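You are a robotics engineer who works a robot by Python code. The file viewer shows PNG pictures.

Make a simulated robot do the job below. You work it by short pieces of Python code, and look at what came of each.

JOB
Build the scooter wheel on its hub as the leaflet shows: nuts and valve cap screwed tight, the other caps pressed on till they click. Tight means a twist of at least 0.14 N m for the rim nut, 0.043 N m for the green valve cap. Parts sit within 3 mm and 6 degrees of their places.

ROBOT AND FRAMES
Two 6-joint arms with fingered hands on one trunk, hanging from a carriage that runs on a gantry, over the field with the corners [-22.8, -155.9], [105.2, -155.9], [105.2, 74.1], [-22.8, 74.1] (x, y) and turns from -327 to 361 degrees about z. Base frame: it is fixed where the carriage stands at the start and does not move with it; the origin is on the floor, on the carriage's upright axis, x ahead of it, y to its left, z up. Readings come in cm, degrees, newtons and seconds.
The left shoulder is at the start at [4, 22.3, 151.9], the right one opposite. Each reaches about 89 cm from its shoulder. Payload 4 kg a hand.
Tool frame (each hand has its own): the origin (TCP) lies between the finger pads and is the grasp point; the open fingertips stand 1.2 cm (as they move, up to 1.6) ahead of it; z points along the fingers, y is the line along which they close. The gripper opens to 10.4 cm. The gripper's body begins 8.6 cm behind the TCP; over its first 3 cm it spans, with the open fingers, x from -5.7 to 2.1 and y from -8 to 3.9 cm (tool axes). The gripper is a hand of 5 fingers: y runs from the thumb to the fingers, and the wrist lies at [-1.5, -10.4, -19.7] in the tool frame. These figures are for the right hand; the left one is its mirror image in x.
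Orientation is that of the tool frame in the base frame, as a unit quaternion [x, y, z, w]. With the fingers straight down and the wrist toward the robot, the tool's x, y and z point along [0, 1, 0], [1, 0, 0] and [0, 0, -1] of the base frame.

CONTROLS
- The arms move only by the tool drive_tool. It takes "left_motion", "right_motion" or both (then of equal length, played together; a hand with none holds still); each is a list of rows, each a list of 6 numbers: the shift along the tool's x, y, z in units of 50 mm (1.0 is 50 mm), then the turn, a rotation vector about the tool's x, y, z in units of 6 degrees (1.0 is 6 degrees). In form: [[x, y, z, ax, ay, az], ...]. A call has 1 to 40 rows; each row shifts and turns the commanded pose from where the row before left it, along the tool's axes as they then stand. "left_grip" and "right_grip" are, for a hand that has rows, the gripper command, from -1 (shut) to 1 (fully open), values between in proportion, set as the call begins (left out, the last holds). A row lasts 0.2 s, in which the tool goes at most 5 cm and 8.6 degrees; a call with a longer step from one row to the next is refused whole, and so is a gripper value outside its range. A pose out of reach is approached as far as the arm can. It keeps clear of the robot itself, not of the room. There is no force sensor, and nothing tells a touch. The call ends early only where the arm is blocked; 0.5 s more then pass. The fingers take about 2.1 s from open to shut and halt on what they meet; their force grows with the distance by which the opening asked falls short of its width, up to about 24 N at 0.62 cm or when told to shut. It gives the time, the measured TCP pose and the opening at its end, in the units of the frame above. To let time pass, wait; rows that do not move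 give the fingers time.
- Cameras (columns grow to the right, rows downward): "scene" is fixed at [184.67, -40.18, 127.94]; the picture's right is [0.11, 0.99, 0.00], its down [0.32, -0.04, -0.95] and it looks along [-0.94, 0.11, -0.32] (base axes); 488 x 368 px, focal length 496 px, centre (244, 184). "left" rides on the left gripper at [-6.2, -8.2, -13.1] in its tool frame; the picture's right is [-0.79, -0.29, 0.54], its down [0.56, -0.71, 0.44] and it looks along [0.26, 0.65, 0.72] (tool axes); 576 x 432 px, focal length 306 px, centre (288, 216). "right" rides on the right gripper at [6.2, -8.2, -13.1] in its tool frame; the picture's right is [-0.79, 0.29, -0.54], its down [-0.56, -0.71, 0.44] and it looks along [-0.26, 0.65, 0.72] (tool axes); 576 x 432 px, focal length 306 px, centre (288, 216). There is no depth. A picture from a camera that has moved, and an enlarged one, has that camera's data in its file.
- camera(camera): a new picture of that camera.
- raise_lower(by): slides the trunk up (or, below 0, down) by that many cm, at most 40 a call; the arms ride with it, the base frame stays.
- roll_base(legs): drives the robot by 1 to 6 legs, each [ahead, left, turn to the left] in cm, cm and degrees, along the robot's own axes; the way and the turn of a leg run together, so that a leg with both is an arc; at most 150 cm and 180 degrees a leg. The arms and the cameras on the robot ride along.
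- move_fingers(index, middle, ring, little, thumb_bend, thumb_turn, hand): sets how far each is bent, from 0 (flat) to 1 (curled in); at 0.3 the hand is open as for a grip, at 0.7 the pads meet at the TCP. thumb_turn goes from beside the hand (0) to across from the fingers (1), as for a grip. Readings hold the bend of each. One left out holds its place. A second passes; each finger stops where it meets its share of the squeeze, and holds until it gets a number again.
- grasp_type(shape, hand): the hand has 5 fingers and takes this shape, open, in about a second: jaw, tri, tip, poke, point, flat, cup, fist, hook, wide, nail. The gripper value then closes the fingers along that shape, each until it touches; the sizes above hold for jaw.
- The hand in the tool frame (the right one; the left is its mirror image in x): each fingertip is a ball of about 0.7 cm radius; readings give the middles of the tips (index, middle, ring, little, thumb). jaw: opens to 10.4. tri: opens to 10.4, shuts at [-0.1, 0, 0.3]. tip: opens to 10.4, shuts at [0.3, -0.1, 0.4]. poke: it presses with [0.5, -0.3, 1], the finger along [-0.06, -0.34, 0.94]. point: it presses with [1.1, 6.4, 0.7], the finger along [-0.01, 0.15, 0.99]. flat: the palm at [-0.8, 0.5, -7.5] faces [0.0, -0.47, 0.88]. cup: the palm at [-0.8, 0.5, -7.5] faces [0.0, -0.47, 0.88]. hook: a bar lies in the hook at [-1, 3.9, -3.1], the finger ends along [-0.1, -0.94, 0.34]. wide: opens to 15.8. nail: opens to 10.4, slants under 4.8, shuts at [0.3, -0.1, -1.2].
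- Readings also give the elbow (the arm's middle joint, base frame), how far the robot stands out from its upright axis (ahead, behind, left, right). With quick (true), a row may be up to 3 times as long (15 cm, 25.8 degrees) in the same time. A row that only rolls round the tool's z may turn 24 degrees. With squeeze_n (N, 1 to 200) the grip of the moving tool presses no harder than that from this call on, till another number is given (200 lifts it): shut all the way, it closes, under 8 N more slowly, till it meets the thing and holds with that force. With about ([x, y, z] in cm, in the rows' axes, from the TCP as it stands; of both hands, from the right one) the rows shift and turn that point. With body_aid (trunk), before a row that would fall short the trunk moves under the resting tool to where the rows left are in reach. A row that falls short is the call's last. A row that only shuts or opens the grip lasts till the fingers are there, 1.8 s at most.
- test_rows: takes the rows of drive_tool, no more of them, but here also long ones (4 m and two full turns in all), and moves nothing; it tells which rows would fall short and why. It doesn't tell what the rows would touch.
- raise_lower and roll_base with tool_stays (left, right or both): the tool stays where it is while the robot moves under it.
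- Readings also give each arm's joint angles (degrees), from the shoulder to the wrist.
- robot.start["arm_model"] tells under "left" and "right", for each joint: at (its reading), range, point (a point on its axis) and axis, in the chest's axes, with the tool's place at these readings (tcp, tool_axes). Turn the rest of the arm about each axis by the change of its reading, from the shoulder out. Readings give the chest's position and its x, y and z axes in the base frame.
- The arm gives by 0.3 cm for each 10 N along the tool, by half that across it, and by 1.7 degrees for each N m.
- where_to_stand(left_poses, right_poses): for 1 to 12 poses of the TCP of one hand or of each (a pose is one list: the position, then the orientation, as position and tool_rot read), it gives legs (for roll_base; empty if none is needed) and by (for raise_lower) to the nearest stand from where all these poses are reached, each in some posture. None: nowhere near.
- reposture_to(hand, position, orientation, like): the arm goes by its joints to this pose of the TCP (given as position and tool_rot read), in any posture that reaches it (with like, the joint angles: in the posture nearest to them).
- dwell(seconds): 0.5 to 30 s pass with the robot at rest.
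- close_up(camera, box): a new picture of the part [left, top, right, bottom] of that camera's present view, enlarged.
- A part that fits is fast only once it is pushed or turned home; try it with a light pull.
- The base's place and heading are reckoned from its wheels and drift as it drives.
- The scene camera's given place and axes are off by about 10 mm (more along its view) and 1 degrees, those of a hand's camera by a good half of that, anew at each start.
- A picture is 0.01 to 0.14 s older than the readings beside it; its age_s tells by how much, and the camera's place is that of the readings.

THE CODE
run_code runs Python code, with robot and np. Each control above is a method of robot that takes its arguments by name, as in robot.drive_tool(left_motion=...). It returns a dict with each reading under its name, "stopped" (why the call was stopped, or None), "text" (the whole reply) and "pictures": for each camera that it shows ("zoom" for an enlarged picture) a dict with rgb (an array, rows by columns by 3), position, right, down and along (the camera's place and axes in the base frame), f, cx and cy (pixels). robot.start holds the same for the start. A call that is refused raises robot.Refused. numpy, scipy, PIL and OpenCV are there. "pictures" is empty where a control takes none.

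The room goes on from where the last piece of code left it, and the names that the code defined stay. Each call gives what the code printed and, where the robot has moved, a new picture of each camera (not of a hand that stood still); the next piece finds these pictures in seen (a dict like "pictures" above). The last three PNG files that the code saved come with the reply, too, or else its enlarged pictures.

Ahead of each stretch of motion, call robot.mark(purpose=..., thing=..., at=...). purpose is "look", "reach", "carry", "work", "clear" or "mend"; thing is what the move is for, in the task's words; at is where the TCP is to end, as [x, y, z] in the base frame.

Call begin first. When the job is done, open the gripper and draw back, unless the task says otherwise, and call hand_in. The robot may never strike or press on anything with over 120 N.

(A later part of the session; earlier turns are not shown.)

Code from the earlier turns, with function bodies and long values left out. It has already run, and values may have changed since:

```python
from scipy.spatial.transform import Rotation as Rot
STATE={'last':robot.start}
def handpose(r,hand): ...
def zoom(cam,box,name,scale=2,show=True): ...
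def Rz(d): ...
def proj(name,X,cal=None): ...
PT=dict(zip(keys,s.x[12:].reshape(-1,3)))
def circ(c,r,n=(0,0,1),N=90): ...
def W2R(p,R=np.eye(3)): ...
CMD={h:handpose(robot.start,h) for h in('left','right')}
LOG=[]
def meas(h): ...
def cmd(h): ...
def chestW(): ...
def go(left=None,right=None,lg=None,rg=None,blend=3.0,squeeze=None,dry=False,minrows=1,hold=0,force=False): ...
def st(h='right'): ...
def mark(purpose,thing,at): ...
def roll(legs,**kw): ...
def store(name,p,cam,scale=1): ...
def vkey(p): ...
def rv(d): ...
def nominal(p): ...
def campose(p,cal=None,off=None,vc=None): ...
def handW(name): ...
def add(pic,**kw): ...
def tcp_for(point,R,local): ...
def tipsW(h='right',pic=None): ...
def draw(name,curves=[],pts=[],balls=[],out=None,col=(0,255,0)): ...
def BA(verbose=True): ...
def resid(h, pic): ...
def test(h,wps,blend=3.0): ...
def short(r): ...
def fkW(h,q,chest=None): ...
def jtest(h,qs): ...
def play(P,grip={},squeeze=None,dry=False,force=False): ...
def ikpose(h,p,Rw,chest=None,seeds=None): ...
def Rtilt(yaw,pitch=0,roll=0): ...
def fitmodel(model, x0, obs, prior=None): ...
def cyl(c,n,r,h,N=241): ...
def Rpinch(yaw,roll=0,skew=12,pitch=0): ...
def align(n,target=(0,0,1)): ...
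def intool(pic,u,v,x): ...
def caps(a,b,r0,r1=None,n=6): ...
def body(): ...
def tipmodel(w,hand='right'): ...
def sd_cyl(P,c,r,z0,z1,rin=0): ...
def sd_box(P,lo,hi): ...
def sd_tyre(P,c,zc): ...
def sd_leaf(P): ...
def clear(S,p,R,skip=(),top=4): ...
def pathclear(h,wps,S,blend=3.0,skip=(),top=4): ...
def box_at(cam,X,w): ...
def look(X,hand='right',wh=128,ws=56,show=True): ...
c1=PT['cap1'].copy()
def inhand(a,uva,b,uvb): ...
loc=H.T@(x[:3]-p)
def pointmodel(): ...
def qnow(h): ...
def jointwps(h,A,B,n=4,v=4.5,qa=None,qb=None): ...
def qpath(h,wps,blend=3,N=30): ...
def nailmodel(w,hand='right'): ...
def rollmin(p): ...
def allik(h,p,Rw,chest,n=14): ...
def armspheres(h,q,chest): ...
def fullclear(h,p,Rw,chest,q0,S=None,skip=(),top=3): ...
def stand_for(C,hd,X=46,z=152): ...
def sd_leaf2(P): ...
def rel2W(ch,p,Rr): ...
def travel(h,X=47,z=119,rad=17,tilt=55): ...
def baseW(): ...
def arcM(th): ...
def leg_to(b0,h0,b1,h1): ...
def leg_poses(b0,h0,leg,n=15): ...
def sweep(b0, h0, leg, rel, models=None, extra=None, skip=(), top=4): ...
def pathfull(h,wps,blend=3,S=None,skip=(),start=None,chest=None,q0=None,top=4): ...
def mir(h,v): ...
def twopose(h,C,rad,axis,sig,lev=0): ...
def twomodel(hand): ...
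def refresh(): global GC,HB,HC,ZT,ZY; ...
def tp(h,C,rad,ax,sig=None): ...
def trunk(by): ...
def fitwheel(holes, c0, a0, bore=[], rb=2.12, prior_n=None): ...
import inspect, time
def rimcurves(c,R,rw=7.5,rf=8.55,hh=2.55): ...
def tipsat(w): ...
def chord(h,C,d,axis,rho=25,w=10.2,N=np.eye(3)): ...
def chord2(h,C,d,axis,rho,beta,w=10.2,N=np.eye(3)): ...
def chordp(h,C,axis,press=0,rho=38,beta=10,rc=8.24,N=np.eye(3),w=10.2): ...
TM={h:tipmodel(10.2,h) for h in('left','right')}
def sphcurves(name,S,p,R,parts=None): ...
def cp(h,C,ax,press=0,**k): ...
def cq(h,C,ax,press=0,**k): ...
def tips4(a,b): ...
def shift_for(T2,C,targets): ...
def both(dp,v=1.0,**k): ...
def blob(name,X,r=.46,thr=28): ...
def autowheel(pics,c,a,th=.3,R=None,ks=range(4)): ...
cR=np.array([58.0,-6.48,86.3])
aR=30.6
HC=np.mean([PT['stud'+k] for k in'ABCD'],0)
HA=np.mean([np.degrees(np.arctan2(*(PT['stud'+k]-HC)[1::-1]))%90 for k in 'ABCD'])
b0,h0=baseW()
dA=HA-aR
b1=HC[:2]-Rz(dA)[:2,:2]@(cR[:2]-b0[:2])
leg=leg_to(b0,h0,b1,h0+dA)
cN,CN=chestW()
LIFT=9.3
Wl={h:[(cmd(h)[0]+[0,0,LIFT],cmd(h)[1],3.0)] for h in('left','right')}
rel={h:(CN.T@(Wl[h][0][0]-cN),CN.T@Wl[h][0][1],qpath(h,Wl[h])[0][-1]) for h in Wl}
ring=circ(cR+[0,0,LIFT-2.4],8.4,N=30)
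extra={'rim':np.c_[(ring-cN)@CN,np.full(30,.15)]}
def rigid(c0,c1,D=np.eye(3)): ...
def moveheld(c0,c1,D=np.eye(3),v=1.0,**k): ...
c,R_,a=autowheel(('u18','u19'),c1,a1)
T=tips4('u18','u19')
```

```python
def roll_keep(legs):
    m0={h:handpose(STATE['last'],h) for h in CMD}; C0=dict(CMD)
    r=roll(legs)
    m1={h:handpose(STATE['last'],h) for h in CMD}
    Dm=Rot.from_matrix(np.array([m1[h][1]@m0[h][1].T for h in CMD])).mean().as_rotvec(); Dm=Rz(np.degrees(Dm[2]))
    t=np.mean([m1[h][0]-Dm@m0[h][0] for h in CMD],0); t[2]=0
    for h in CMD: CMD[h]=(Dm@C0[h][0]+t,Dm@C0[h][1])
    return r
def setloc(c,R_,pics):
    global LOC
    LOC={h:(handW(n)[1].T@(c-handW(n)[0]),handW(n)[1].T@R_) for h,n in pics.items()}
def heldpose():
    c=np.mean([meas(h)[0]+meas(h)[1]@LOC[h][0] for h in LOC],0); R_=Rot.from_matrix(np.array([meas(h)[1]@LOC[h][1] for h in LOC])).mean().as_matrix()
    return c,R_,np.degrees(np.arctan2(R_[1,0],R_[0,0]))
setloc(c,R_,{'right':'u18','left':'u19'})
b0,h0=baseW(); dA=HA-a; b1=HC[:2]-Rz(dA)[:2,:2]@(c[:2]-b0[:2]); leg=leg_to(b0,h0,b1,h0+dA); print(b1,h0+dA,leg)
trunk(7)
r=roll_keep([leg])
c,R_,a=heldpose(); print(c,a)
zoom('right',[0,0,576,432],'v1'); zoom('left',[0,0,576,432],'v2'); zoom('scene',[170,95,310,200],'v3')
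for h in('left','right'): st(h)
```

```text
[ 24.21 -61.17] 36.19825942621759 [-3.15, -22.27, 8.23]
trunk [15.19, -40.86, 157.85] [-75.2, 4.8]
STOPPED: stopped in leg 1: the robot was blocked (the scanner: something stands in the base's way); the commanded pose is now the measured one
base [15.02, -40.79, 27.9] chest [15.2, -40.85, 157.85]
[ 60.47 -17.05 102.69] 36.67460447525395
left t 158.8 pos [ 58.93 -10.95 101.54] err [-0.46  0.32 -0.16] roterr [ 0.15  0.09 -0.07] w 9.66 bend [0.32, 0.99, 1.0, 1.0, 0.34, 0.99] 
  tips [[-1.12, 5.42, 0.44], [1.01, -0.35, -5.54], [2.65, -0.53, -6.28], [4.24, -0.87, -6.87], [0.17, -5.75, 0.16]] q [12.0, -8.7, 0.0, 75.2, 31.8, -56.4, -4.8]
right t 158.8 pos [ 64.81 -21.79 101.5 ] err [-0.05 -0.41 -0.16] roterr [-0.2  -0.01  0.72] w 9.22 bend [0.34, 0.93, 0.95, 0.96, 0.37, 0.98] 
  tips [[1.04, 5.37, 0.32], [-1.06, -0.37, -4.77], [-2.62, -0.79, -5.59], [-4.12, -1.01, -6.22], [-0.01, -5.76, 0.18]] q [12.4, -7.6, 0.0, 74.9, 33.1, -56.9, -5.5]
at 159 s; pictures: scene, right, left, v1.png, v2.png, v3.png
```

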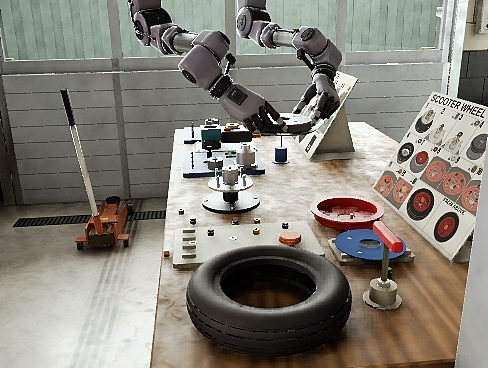

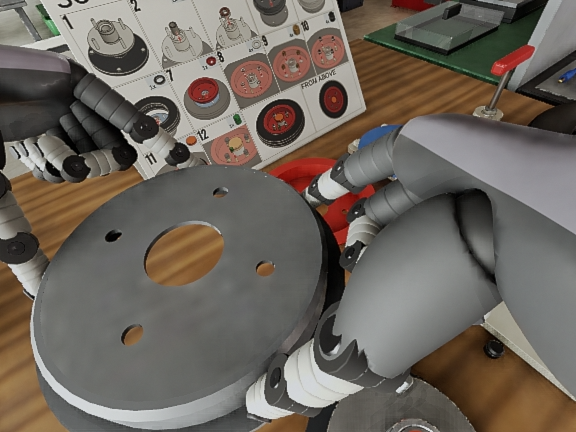

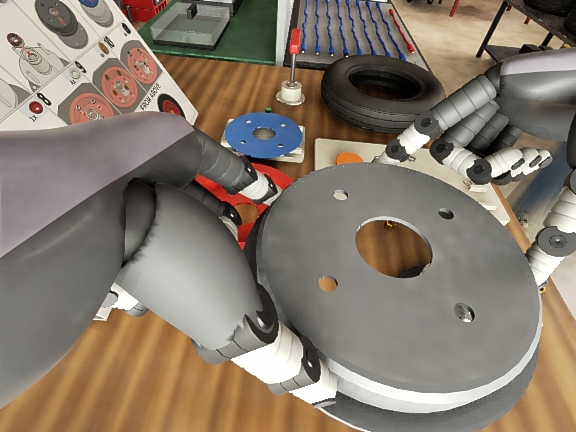

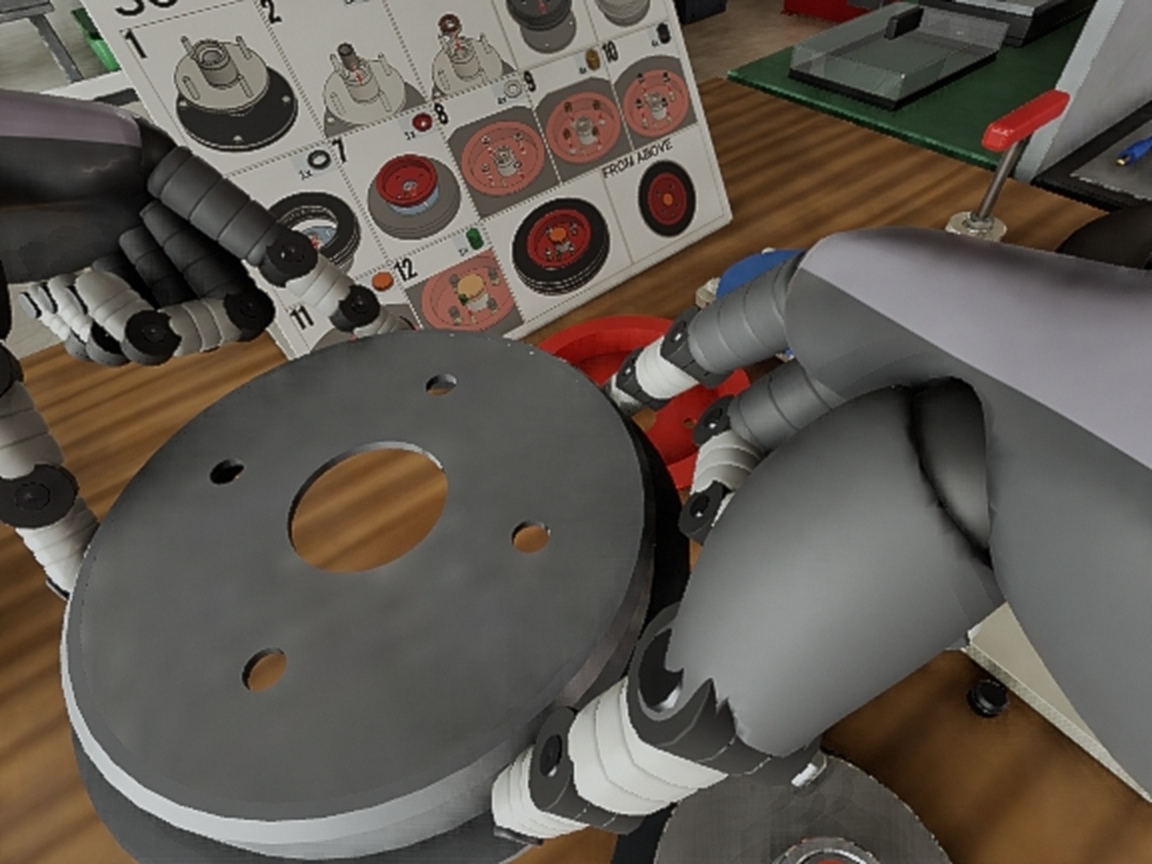

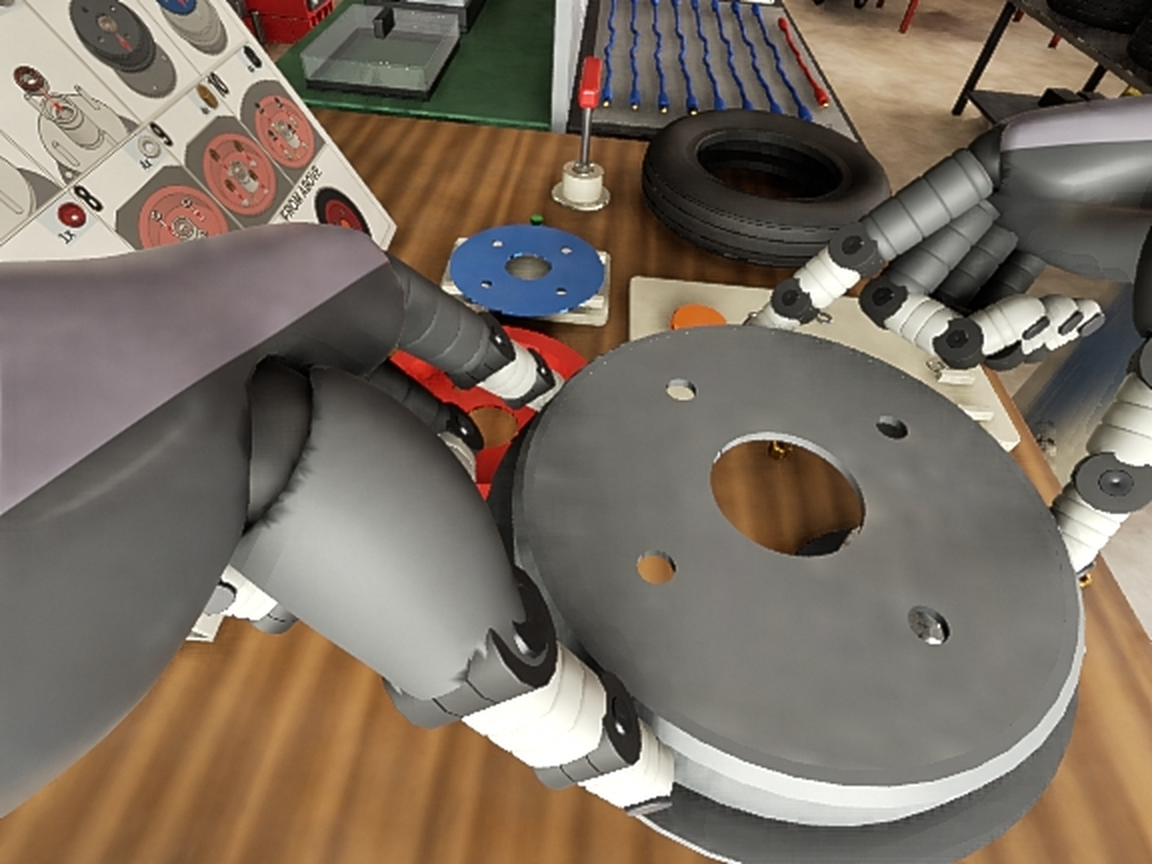

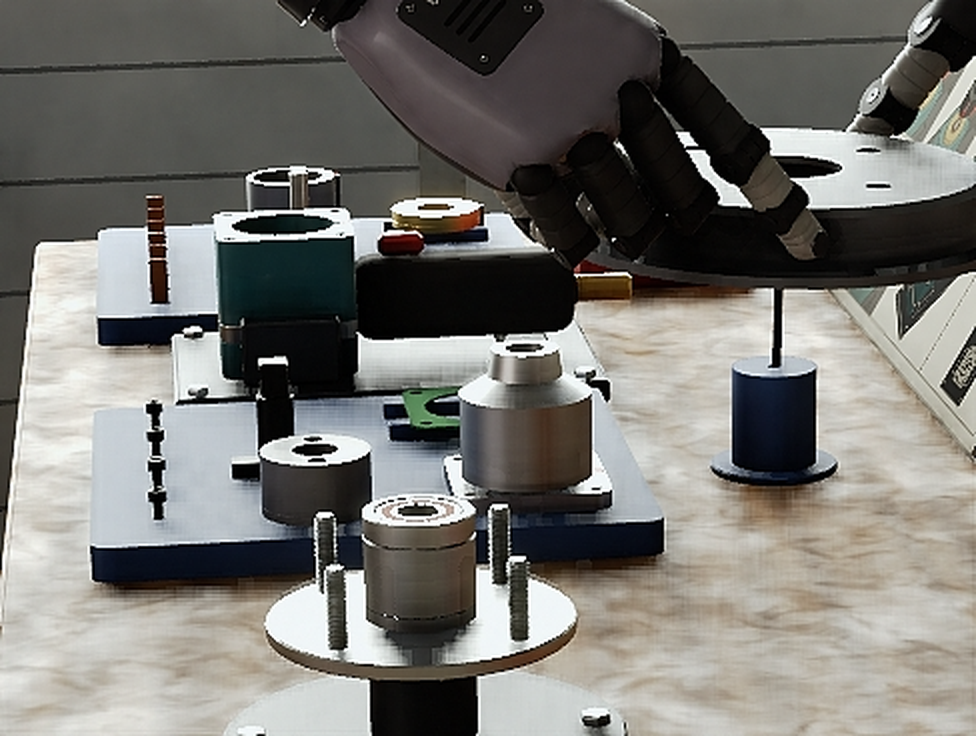

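```python
def poselist(p,R):
    p,R=W2R(p,R); return [float(x) for x in np.r_[p,Rot.from_matrix(R).as_quat()]]
for dA in(8.3,-81.7):
    Wp={h:[poselist(HC*[1,1,0]+[0,0,z]+Rz(dA)@(meas(h)[0]-c),Rz(dA)@meas(h)[1]) for z in(88,94)] for h in('left','right')}
    r=robot.where_to_stand(left_poses=Wp['left'],right_poses=Wp['right']); print(dA,r['text'])
print(robot.start['text'][:3000])
zoom('scene',[0,0,244,184],'v4'); zoom('scene',[0,184,244,368],'v5')
```

```text
8.3 legs: [[30.0, -15.0, 0.0]]
by: -10.0
-81.7 legs: [[37.5, 7.5, 0.0], [0.0, 0.0, -60.0]]
by: -10.0
clock: 0.0
left_position: [59.28, 42.47, 103.84]
left_tool_rot: [0.707, 0.707, -0.001, 0.0]
left_grip_width: 10.37
left_shape: jaw
left_bend: [0.3, 0.3, 0.3, 0.3, 0.3, 0.98]
left_fingertips: [[-1.03, 5.79, 0.28], [1.02, 5.84, 0.31], [3.09, 5.89, 0.02], [5.45, 5.4, -1.77], [-0.04, -5.91, 0.21]]
left_joint angles: [21.2, 20.0, 0.0, 75.4, 22.2, -60.5, -5.7]
left_elbow: [18.55, 34.26, 122.92]
right_position: [45.02, -46.4, 117.98]
right_tool_rot: [0.707, 0.707, 0.0, 0.0]
right_grip_width: 10.35
right_shape: jaw
right_bend: [0.3, 0.3, 0.3, 0.3, 0.3, 0.98]
right_fingertips: [[1.11, 5.82, 0.33], [-1.01, 5.88, 0.41], [-3.13, 5.97, 0.0], [-5.52, 5.53, -1.81], [0.03, -5.88, 0.17]]
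right_joint angles: [-19.4, 72.7, 0.0, 119.8, 43.5, -50.1, 38.1]
right_elbow: [3.68, -55.23, 141.06]
trunk travel left (down, up): [-69.2, 10.8]
robot x, y, heading: [-0.08, -0.19, 0.1]
stands out: [66.8, 9.4, 48.7, 62.8]
chest position: [-0.09, 0.0, 151.88]
chest axes: [[1.0, 0.0, 0.0], [0.0, 1.0, 0.0], [0.0, 0.0, 1.0]]
at 159 s; pictures: scene, v4.png, v5.png
```

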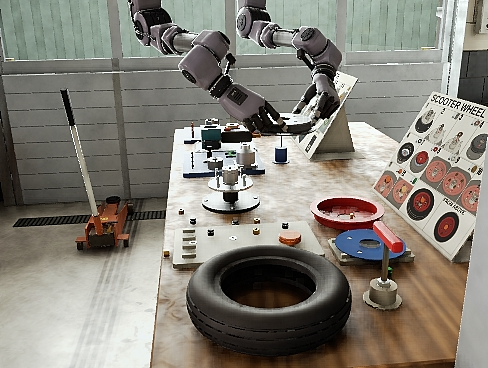

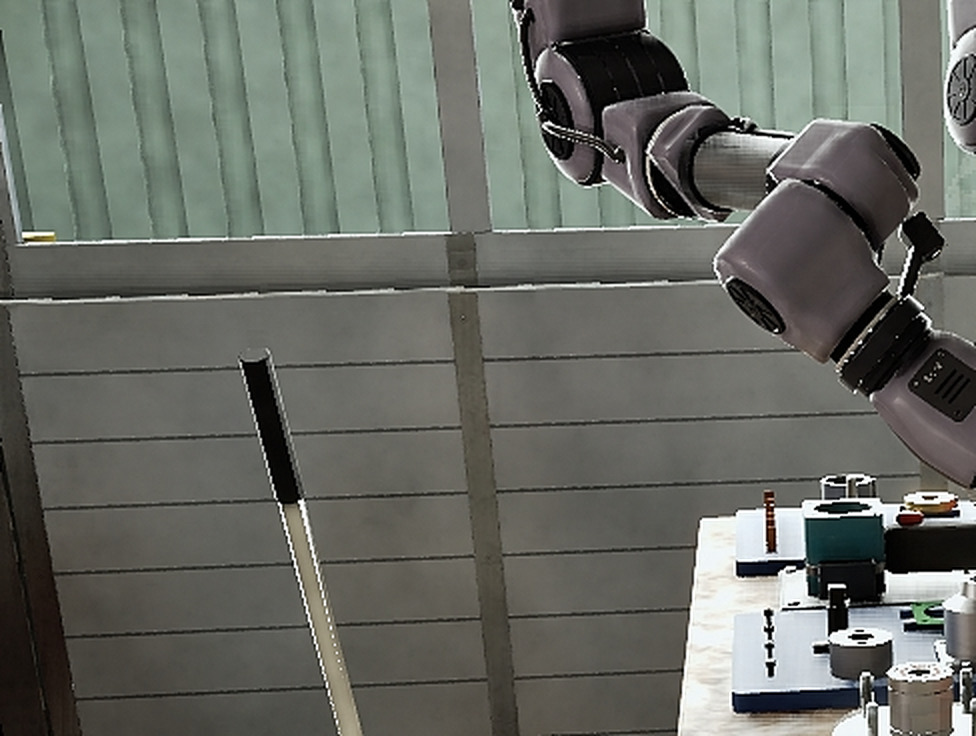

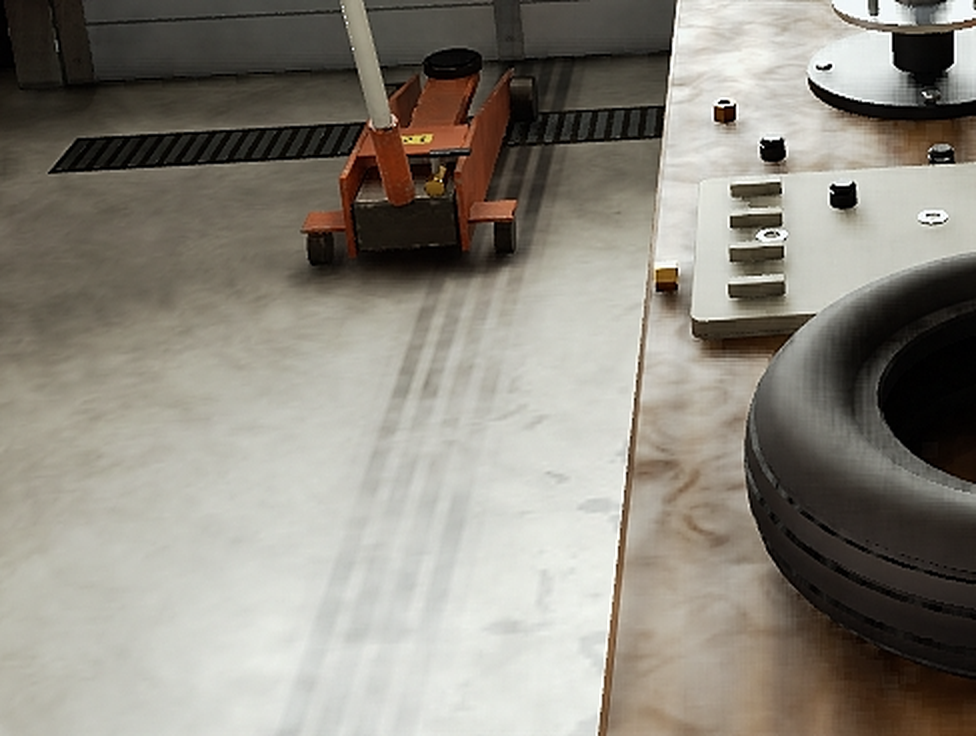

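```python
def pinposes(b,hd,z=158):
    ch=(np.array([b[0],b[1],z]),Rz(hd))
    qs=[[80,5,35,0,-30,0],[0,80,35,0,-30,0],[-55,15,35,0,-30,0],[10,10,130,0,-40,0]]
    return {h:[poselist(*fkW(h,q,ch)) for q in qs] for h in('left','right')}
bN,hN=baseW()
def standq(b,hd):
    Pp=pinposes(b,hd); t=time.time(); r=robot.where_to_stand(left_poses=Pp['left'],right_poses=Pp['right'])
    L=r.get('legs')
    if L is None: return r['text']
    p=bN[:2].copy();hh=hN
    for l in L: p=p+Rz(hh)[:2,:2]@arcM(l[2])@np.array(l[:2]); hh+=l[2]
    return p.round(1),round(hh),r['by'],round(time.time()-t,1)
for rel_ in([0,15],[0,-7.5],[0,-15],[0,-22.5],[0,-37.5],[0,-60],[30,-30],[30,-45],[-22.5,0]):
    b=bN[:2]+Rz(hN)[:2,:2]@rel_; print(rel_,b.round(1),standq(b,hN))
```

```text
[0, 15] [  8.  -27.4] legs: None
by: None
[0, -7.5] [ 18.6 -47.3] legs: None
by: None
[0, -15] [ 22.1 -53.9] legs: None
by: None
[0, -22.5] [ 25.6 -60.5] legs: None
by: None
[0, -37.5] [ 32.7 -73.8] legs: None
by: None
[0, -60] [ 43.2 -93.7] legs: None
by: None
[30, -30] [ 55.6 -53.1] legs: None
by: None
[30, -45] [ 62.7 -66.3] legs: None
by: None
[-22.5, 0] [ -4.8 -51.2] legs: None
by: None
at 159 s; pictures: scene
```

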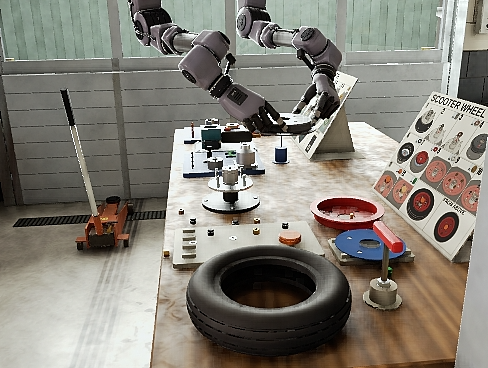

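```python
def pinposes(b,hd,z=158):
    ch=(np.array([b[0],b[1],z]),Rz(hd))
    return {h:[poselist(*fkW(h,q,ch)) for q in QS] for h in('left','right')}
for QS in([[20,60,60,0,-50,0]],[[20,60,60,0,-50,0],[50,10,55,0,-50,0]]):
  for rel_ in([0,0],[0,22.5],[0,-22.5],[0,-45],[0,-67.5]):
    b=bN[:2]+Rz(hN)[:2,:2]@rel_; print(rel_,b.round(1),standq(b,hN))
```

```text
[0, 0] [ 15.1 -40.7] (array([ 41.6, -26.6]), 58, -20.0, 0.5)
[0, 22.5] [  4.5 -20.8] (array([31. , -6.7]), 58, -20.0, 0.4)
[0, -22.5] [ 25.6 -60.5] (array([ 52.1, -46.5]), 58, -20.0, 0.4)
[0, -45] [ 36.2 -80.4] legs: None
by: None
[0, -67.5] [  46.7 -100.3] legs: None
by: None
[0, 0] [ 15.1 -40.7] (array([ 21.7, -37.1]), 28, -30.0, 1.1)
[0, 22.5] [  4.5 -20.8] (array([ 11.1, -17.3]), 28, -30.0, 1.4)
[0, -22.5] [ 25.6 -60.5] legs: None
by: None
[0, -45] [ 36.2 -80.4] legs: None
by: None
[0, -67.5] [  46.7 -100.3] legs: None
by: None
at 159 s; pictures: scene
```

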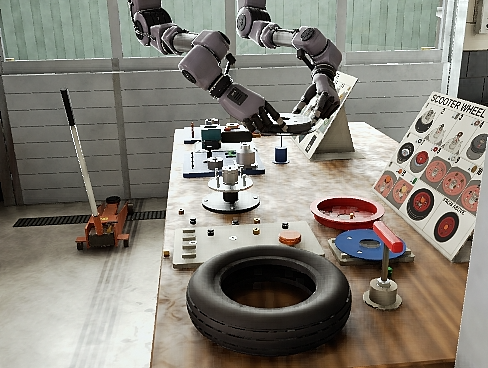

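```python
ADM=[]
t0=time.time()
for lf in(-7.5,-15,-22.5,-30,-37.5,-45):
    row=[]
    for fw in(-45,-30,-15,0,15,30,45):
        b=bN[:2]+Rz(hN)[:2,:2]@[fw-7.5,lf]; want=bN[:2]+Rz(hN)[:2,:2]@[fw,lf]; s=standq(b,hN)
        if isinstance(s,str): row.append('(%d,%d):--'%tuple(want.round()))
        else:
            ADM.append((*s[0],s[1])); row.append('(%d,%d):'%tuple(want.round())+('ok' if np.linalg.norm(s[0]-want)<1 else '%s/%d'%(s[0].round().tolist(),s[1])))
    print(lf,row)
    if time.time()-t0>100: break
```

```text
-7.5 ['(-21,-68):[-8.0, -61.0]/43', '(-8,-61):ok', '(5,-54):[38.0, -37.0]/28', '(19,-47):[45.0, -33.0]/28', '(32,-40):[38.0, -37.0]/28', '(45,-33):ok', '(58,-26):ok']
-15 ['(-18,-75):[-4.0, -68.0]/43', '(-4,-68):ok', '(9,-61):--', '(22,-54):[49.0, -40.0]/28', '(35,-47):[49.0, -40.0]/43', '(49,-40):ok', '(62,-33):ok']
-22.5 ['(-14,-82):[-8.0, -78.0]/28', '(-1,-75):[-8.0, -78.0]/28', '(12,-68):--', '(26,-61):[59.0, -43.0]/28', '(39,-53):[52.0, -46.0]/43', '(52,-46):ok', '(65,-39):ok']
-30 ['(-11,-88):[-4.0, -85.0]/28', '(3,-81):[-4.0, -85.0]/28', '(16,-74):--', '(29,-67):--', '(42,-60):[76.0, -42.0]/28', '(56,-53):[89.0, -36.0]/28', '(69,-46):ok']
-37.5 ['(-7,-95):ok', '(6,-88):--', '(19,-81):--', '(33,-74):--', '(46,-67):--', '(59,-60):[92.0, -42.0]/28', '(72,-53):[105.0, -37.0]/28']
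-45 ['(-4,-102):ok', '(10,-94):--', '(23,-87):--', '(36,-80):--', '(49,-73):--', '(63,-66):--', '(76,-59):[105.0, -44.0]/28']
at 159 s; pictures: scene
```

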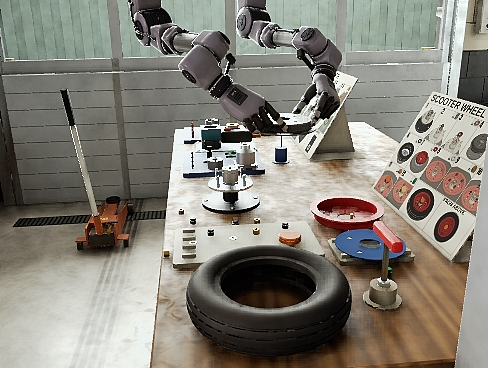

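```python
b0,h0=baseW(); c,R_,a=heldpose(); dA=HA-90-a; b1=HC[:2]-Rz(dA)[:2,:2]@(c[:2]-b0[:2]); leg=leg_to(b0,h0,b1,h0+dA); print(b1,h0+dA,leg)
cN,CN=chestW()
rel={h:(CN.T@(meas(h)[0]-cN),CN.T@meas(h)[1],qnow(h)) for h in('left','right')}
ring=circ(c+[0,0,-2.4],8.4,N=30); extra={'rim':np.c_[(ring-cN)@CN,np.full(30,.15)]}
print(sweep(b0,h0,leg,rel,TM,extra,skip=('grey',),top=6))
for b,hd in leg_poses(b0,h0,leg)[::2]: print(b.round(1),round(hd),(b+Rz(hd)@CN.T@(c-cN)).round(1))
for zc in(153.5,152.5):
  ch=(np.r_[b1,zc],Rz(h0+dA))
  for zt in(92.6,87.9):
    for h in('left','right'):
        p=np.r_[HC[:2],zt]+Rz(dA)@(meas(h)[0]-c); q,e,cl=fullclear(h,p,Rz(dA)@meas(h)[1],ch,qnow(h),TM[h],skip=('grey',)); print(zc,zt,h,q.round(),round(e,2),round(q[1]-rollmin(q[0]),1),cl)
print('stand ok?',standq(b1-7.5*Rz(h0+dA)[:2,0],h0+dA))
```

```text
[35.8  10.15] -53.659292206127674 [9.71, 59.02, -81.63]
[(8.4, '', 'rim', 'post'), (9.43, '', 'rim', 'studs'), (9.54, 'right', 'curl', 'post'), (9.59, 'right', 'index', 'post'), (9.89, 'right', 'thumb', 'post'), (10.05, 'right', 'index', 'studs')]
[ 15.1 -40.7 157.9] 28 [ 60.4 -17.  102.7]
[ 13.2 -32.3 157.9] 16 [ 62.3 -18.3 102.7]
[ 13.  -23.8 157.9] 5 [ 64.  -20.  102.7]
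[ 14.6 -15.4 157.9] -7 [ 65.3 -22.  102.7]
[ 17.8  -7.5 157.9] -19 [ 66.1 -24.2 102.7]
[ 22.5  -0.4 157.9] -30 [ 66.5 -26.6 102.7]
[ 28.6   5.5 157.9] -42 [ 66.4 -28.9 102.7]
[ 35.8  10.2 157.9] -54 [ 65.8 -31.2 102.7]
153.5 92.6 left [ 16.  -7.  59.  39. -47. -14.] 0.0 2.3 [(3.29, 'thumb', 'studs'), (3.64, 'index', 'studs'), (3.68, 'thumb', 'flange')]
153.5 92.6 right [ 17.  -6.  58.  41. -48. -15.] 0.0 3.5 [(3.68, 'thumb', 'flange'), (3.95, 'index', 'flange'), (4.04, 'curl', 'studs')]
153.5 87.9 left [ 25.  -5.  37.  52. -38. -29.] 0.0 6.5 [(1.72, 'thumb', 'flange'), (2.24, 'index', 'flange'), (2.62, 'curl', 'flange')]
153.5 87.9 right [ 26.  -4.  35.  54. -38. -30.] 0.0 8.0 [(1.78, 'thumb', 'flange'), (2.35, 'index', 'flange'), (2.72, 'curl', 'flange')]
152.5 92.6 left [ 15.  -7.  62.  37. -48. -12.] 0.0 2.0 [(3.29, 'thumb', 'studs'), (3.64, 'index', 'studs'), (3.68, 'thumb', 'flange')]
152.5 92.6 right [ 16.  -6.  62.  39. -49. -13.] 0.0 3.3 [(3.68, 'thumb', 'flange'), (3.95, 'index', 'flange'), (4.04, 'curl', 'studs')]
152.5 87.9 left [ 22.  -6.  43.  48. -40. -24.] 0.0 5.1 [(1.72, 'thumb', 'flange'), (2.24, 'index', 'flange'), (2.62, 'curl', 'flange')]
152.5 87.9 right [ 23.  -5.  42.  50. -41. -25.] 0.0 6.5 [(1.78, 'thumb', 'flange'), (2.35, 'index', 'flange'), (2.72, 'curl', 'flange')]
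stand ok? (array([44.3,  0.3]), -62, -40.0, 0.7)
at 159 s; pictures: scene
```

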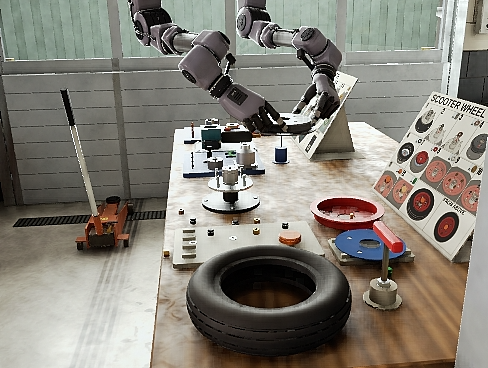

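```python
for lf in(22.5,30,37.5,45,52.5):
    row=[]
    for fw in(15,30,37.5,45,60,75):
        b=bN[:2]+Rz(hN)[:2,:2]@[fw-7.5,lf]; want=bN[:2]+Rz(hN)[:2,:2]@[fw,lf]; s=standq(b,hN)
        if isinstance(s,str): row.append('(%d,%d):--'%tuple(want.round()))
        else:
            ADM.append((*s[0],s[1])); row.append('(%d,%d):'%tuple(want.round())+('ok' if np.linalg.norm(s[0]-want)<1 else '%s/%d'%(s[0].round().tolist(),s[1])))
    print(lf,row)
```

```text
22.5 ['(18,-14):ok', '(31,-7):ok', '(38,-3):ok', '(44,0):ok', '(58,7):ok', '(71,14):ok']
30 ['(14,-7):ok', '(28,0):ok', '(34,3):ok', '(41,7):ok', '(54,14):ok', '(67,21):ok']
37.5 ['(11,-1):ok', '(24,7):ok', '(31,10):ok', '(37,14):ok', '(50,21):ok', '(64,28):ok']
45 ['(7,6):ok', '(20,13):ok', '(27,17):ok', '(34,20):ok', '(47,27):ok', '(60,34):ok']
52.5 ['(4,13):ok', '(17,20):ok', '(24,23):ok', '(30,27):ok', '(43,34):--', '(57,41):--']
at 159 s; pictures: scene
```

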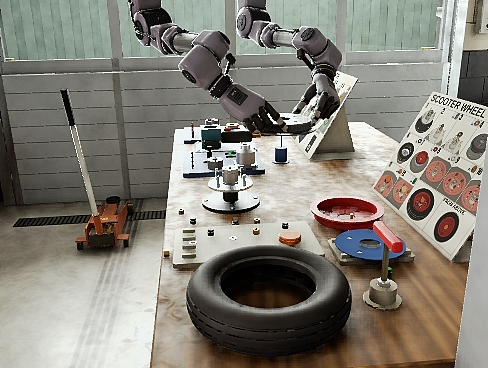

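```python
mark('carry','grey rim half',np.r_[HC[:2],87.9]+Rz(dA)@(meas('right')[0]-c))
r=roll_keep([leg])
c,R_,a=heldpose(); print(c,a)
zoom('right',[0,0,576,432],'v1'); zoom('left',[0,0,576,432],'v2'); zoom('scene',[160,100,310,212],'v3')
for h in('left','right'): st(h)
```

```text
base [34.55, 10.24, -51.3] chest [34.8, 10.38, 157.92]
[ 66.57 -29.66 102.7 ] -42.64309268474863
left t 163.2 pos [ 72.31 -26.93 101.53] err [ 0.26  0.58 -0.17] roterr [ 0.27 -0.    0.04] w 9.8 bend [0.32, 0.98, 1.0, 1.0, 0.32, 0.99] 
  tips [[-1.08, 5.55, 0.46], [0.99, -0.28, -5.5], [2.68, -0.51, -6.16], [4.21, -0.79, -6.84], [0.17, -5.75, 0.16]] q [12.0, -8.8, 0.0, 75.2, 31.7, -56.4, -4.7]
right t 163.2 pos [ 62.69 -34.86 101.57] err [-0.45 -0.1  -0.09] roterr [-0.39  0.27  0.61] w 9.41 bend [0.32, 0.93, 0.95, 0.96, 0.37, 0.98] 
  tips [[1.12, 5.48, 0.37], [-1.06, -0.37, -4.77], [-2.62, -0.79, -5.59], [-4.12, -1.01, -6.22], [-0.02, -5.66, 0.21]] q [12.4, -7.7, 0.0, 74.9, 32.9, -56.8, -5.5]
at 163 s; pictures: scene, right, left, v1.png, v2.png, v3.png
```

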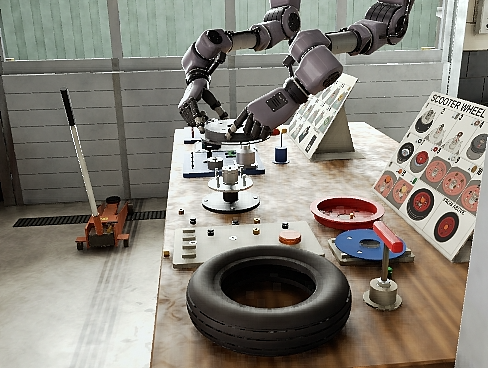

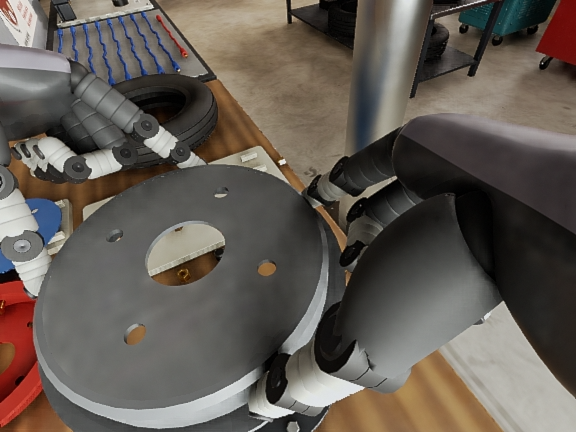

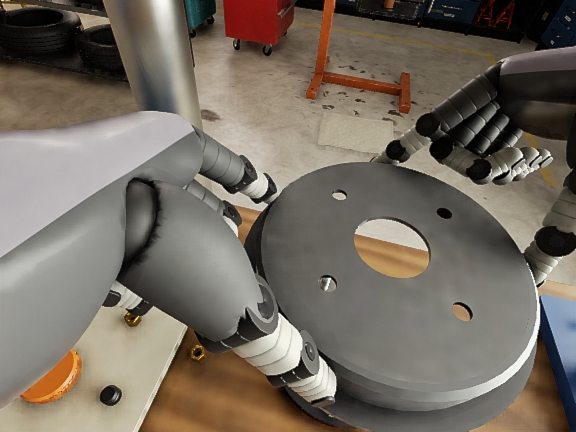

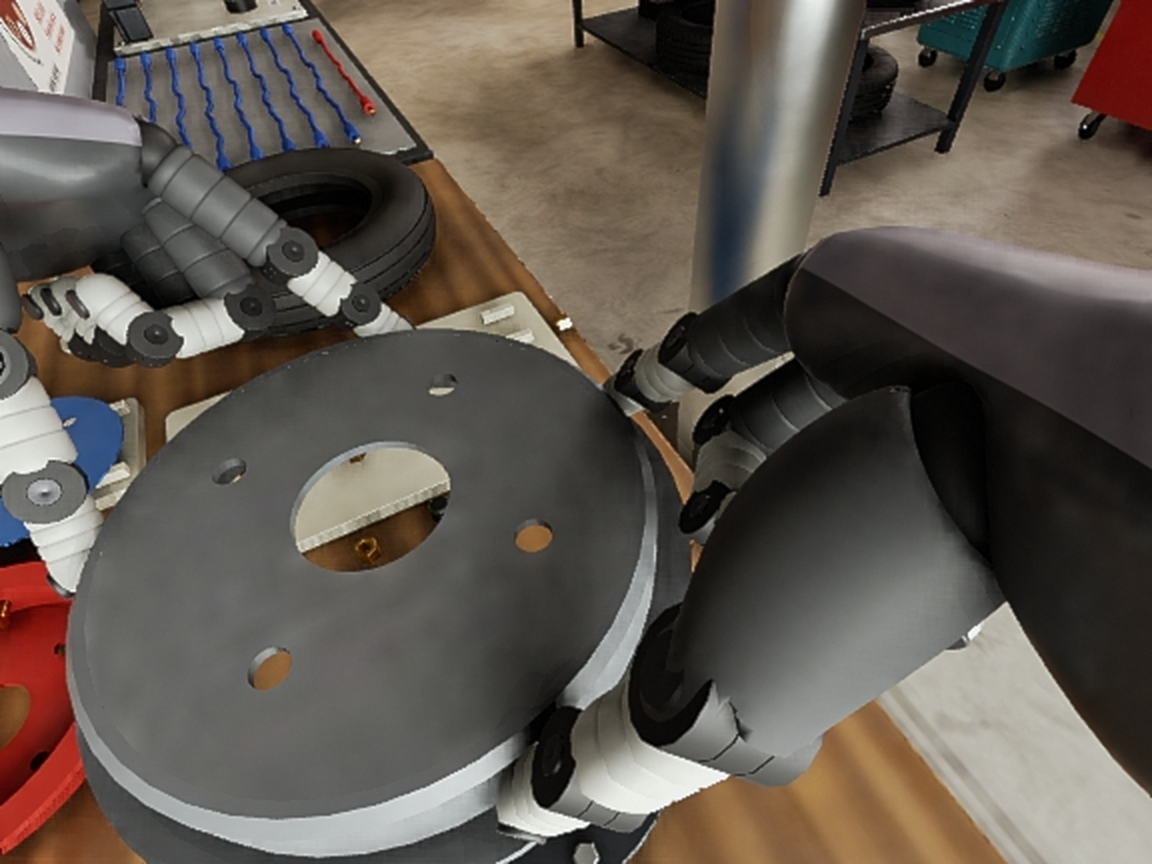

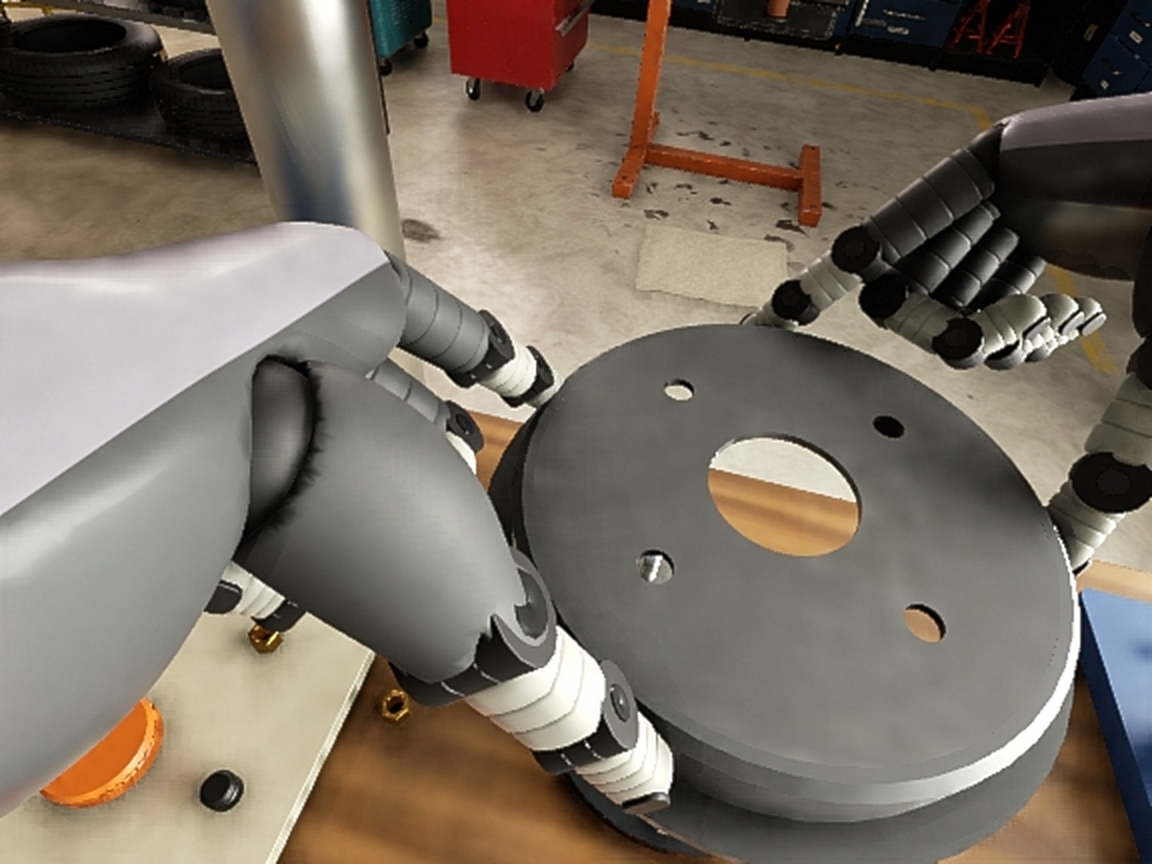

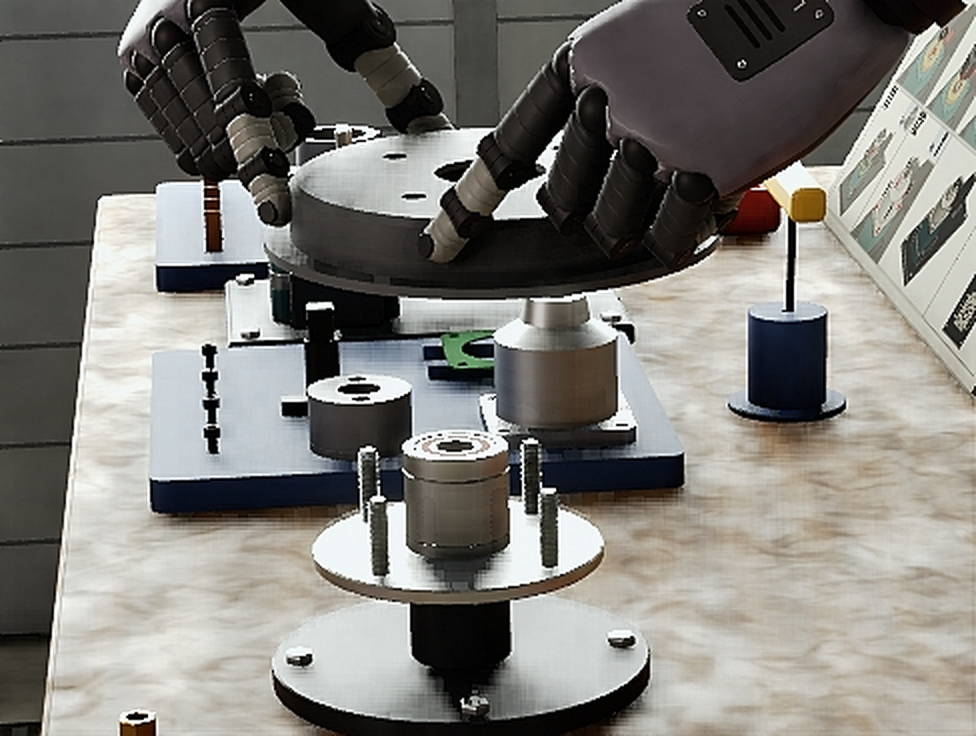

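```python
zoom('left',[10,290,210,432],'v6',show=False); zoom('right',[130,130,330,300],'v7',show=False); zoom('scene',[195,108,275,168],'v8',show=False)
keys=[k for k in PT if not k.startswith('g') or k=='green']
for n in('v6','v7'):
    vis={k:proj(n,PT[k]).round().tolist() for k in keys if np.all((proj(n,PT[k])>0)&(proj(n,PT[k])<[1152,864]))}; print(n,vis)
    draw(n,pts=[PT[k] for k in vis])
draw('v8',rimcurves(c,R_)[3:])
```

```text
v6 {'nut2': [1069.0, 403.0], 'nut3': [686.0, 196.0], 'cap2': [1151.0, 125.0], 'washer3': [326.0, 175.0], 'cap1t': [556.0, 646.0], 'oranget': [198.0, 512.0]}
v7 {'studD': [779.0, 785.0], 'nut1': [1134.0, 698.0], 'nut2': [327.0, 727.0], 'nut3': [292.0, 470.0], 'nut4': [839.0, 136.0], 'cap2': [514.0, 619.0], 'cap3': [902.0, 553.0], 'cap4': [633.0, 356.0], 'spacer': [415.0, 309.0], 'washer2': [716.0, 261.0], 'washer3': [216.0, 353.0], 'washer4': [405.0, 261.0], 'rib1': [768.0, 363.0], 'rib2': [714.0, 279.0], 'rib3': [665.0, 204.0], 'rib4': [621.0, 137.0], 'rib2b': [796.0, 248.0], 'rib3b': [744.0, 176.0], 'rib4b': [696.0, 110.0], 'w1t': [464.0, 383.0], 'cap1t': [45.0, 628.0], 'oranget': [23.0, 457.0]}
at 163 s; pictures: v6.png, v7.png, v8.png
```

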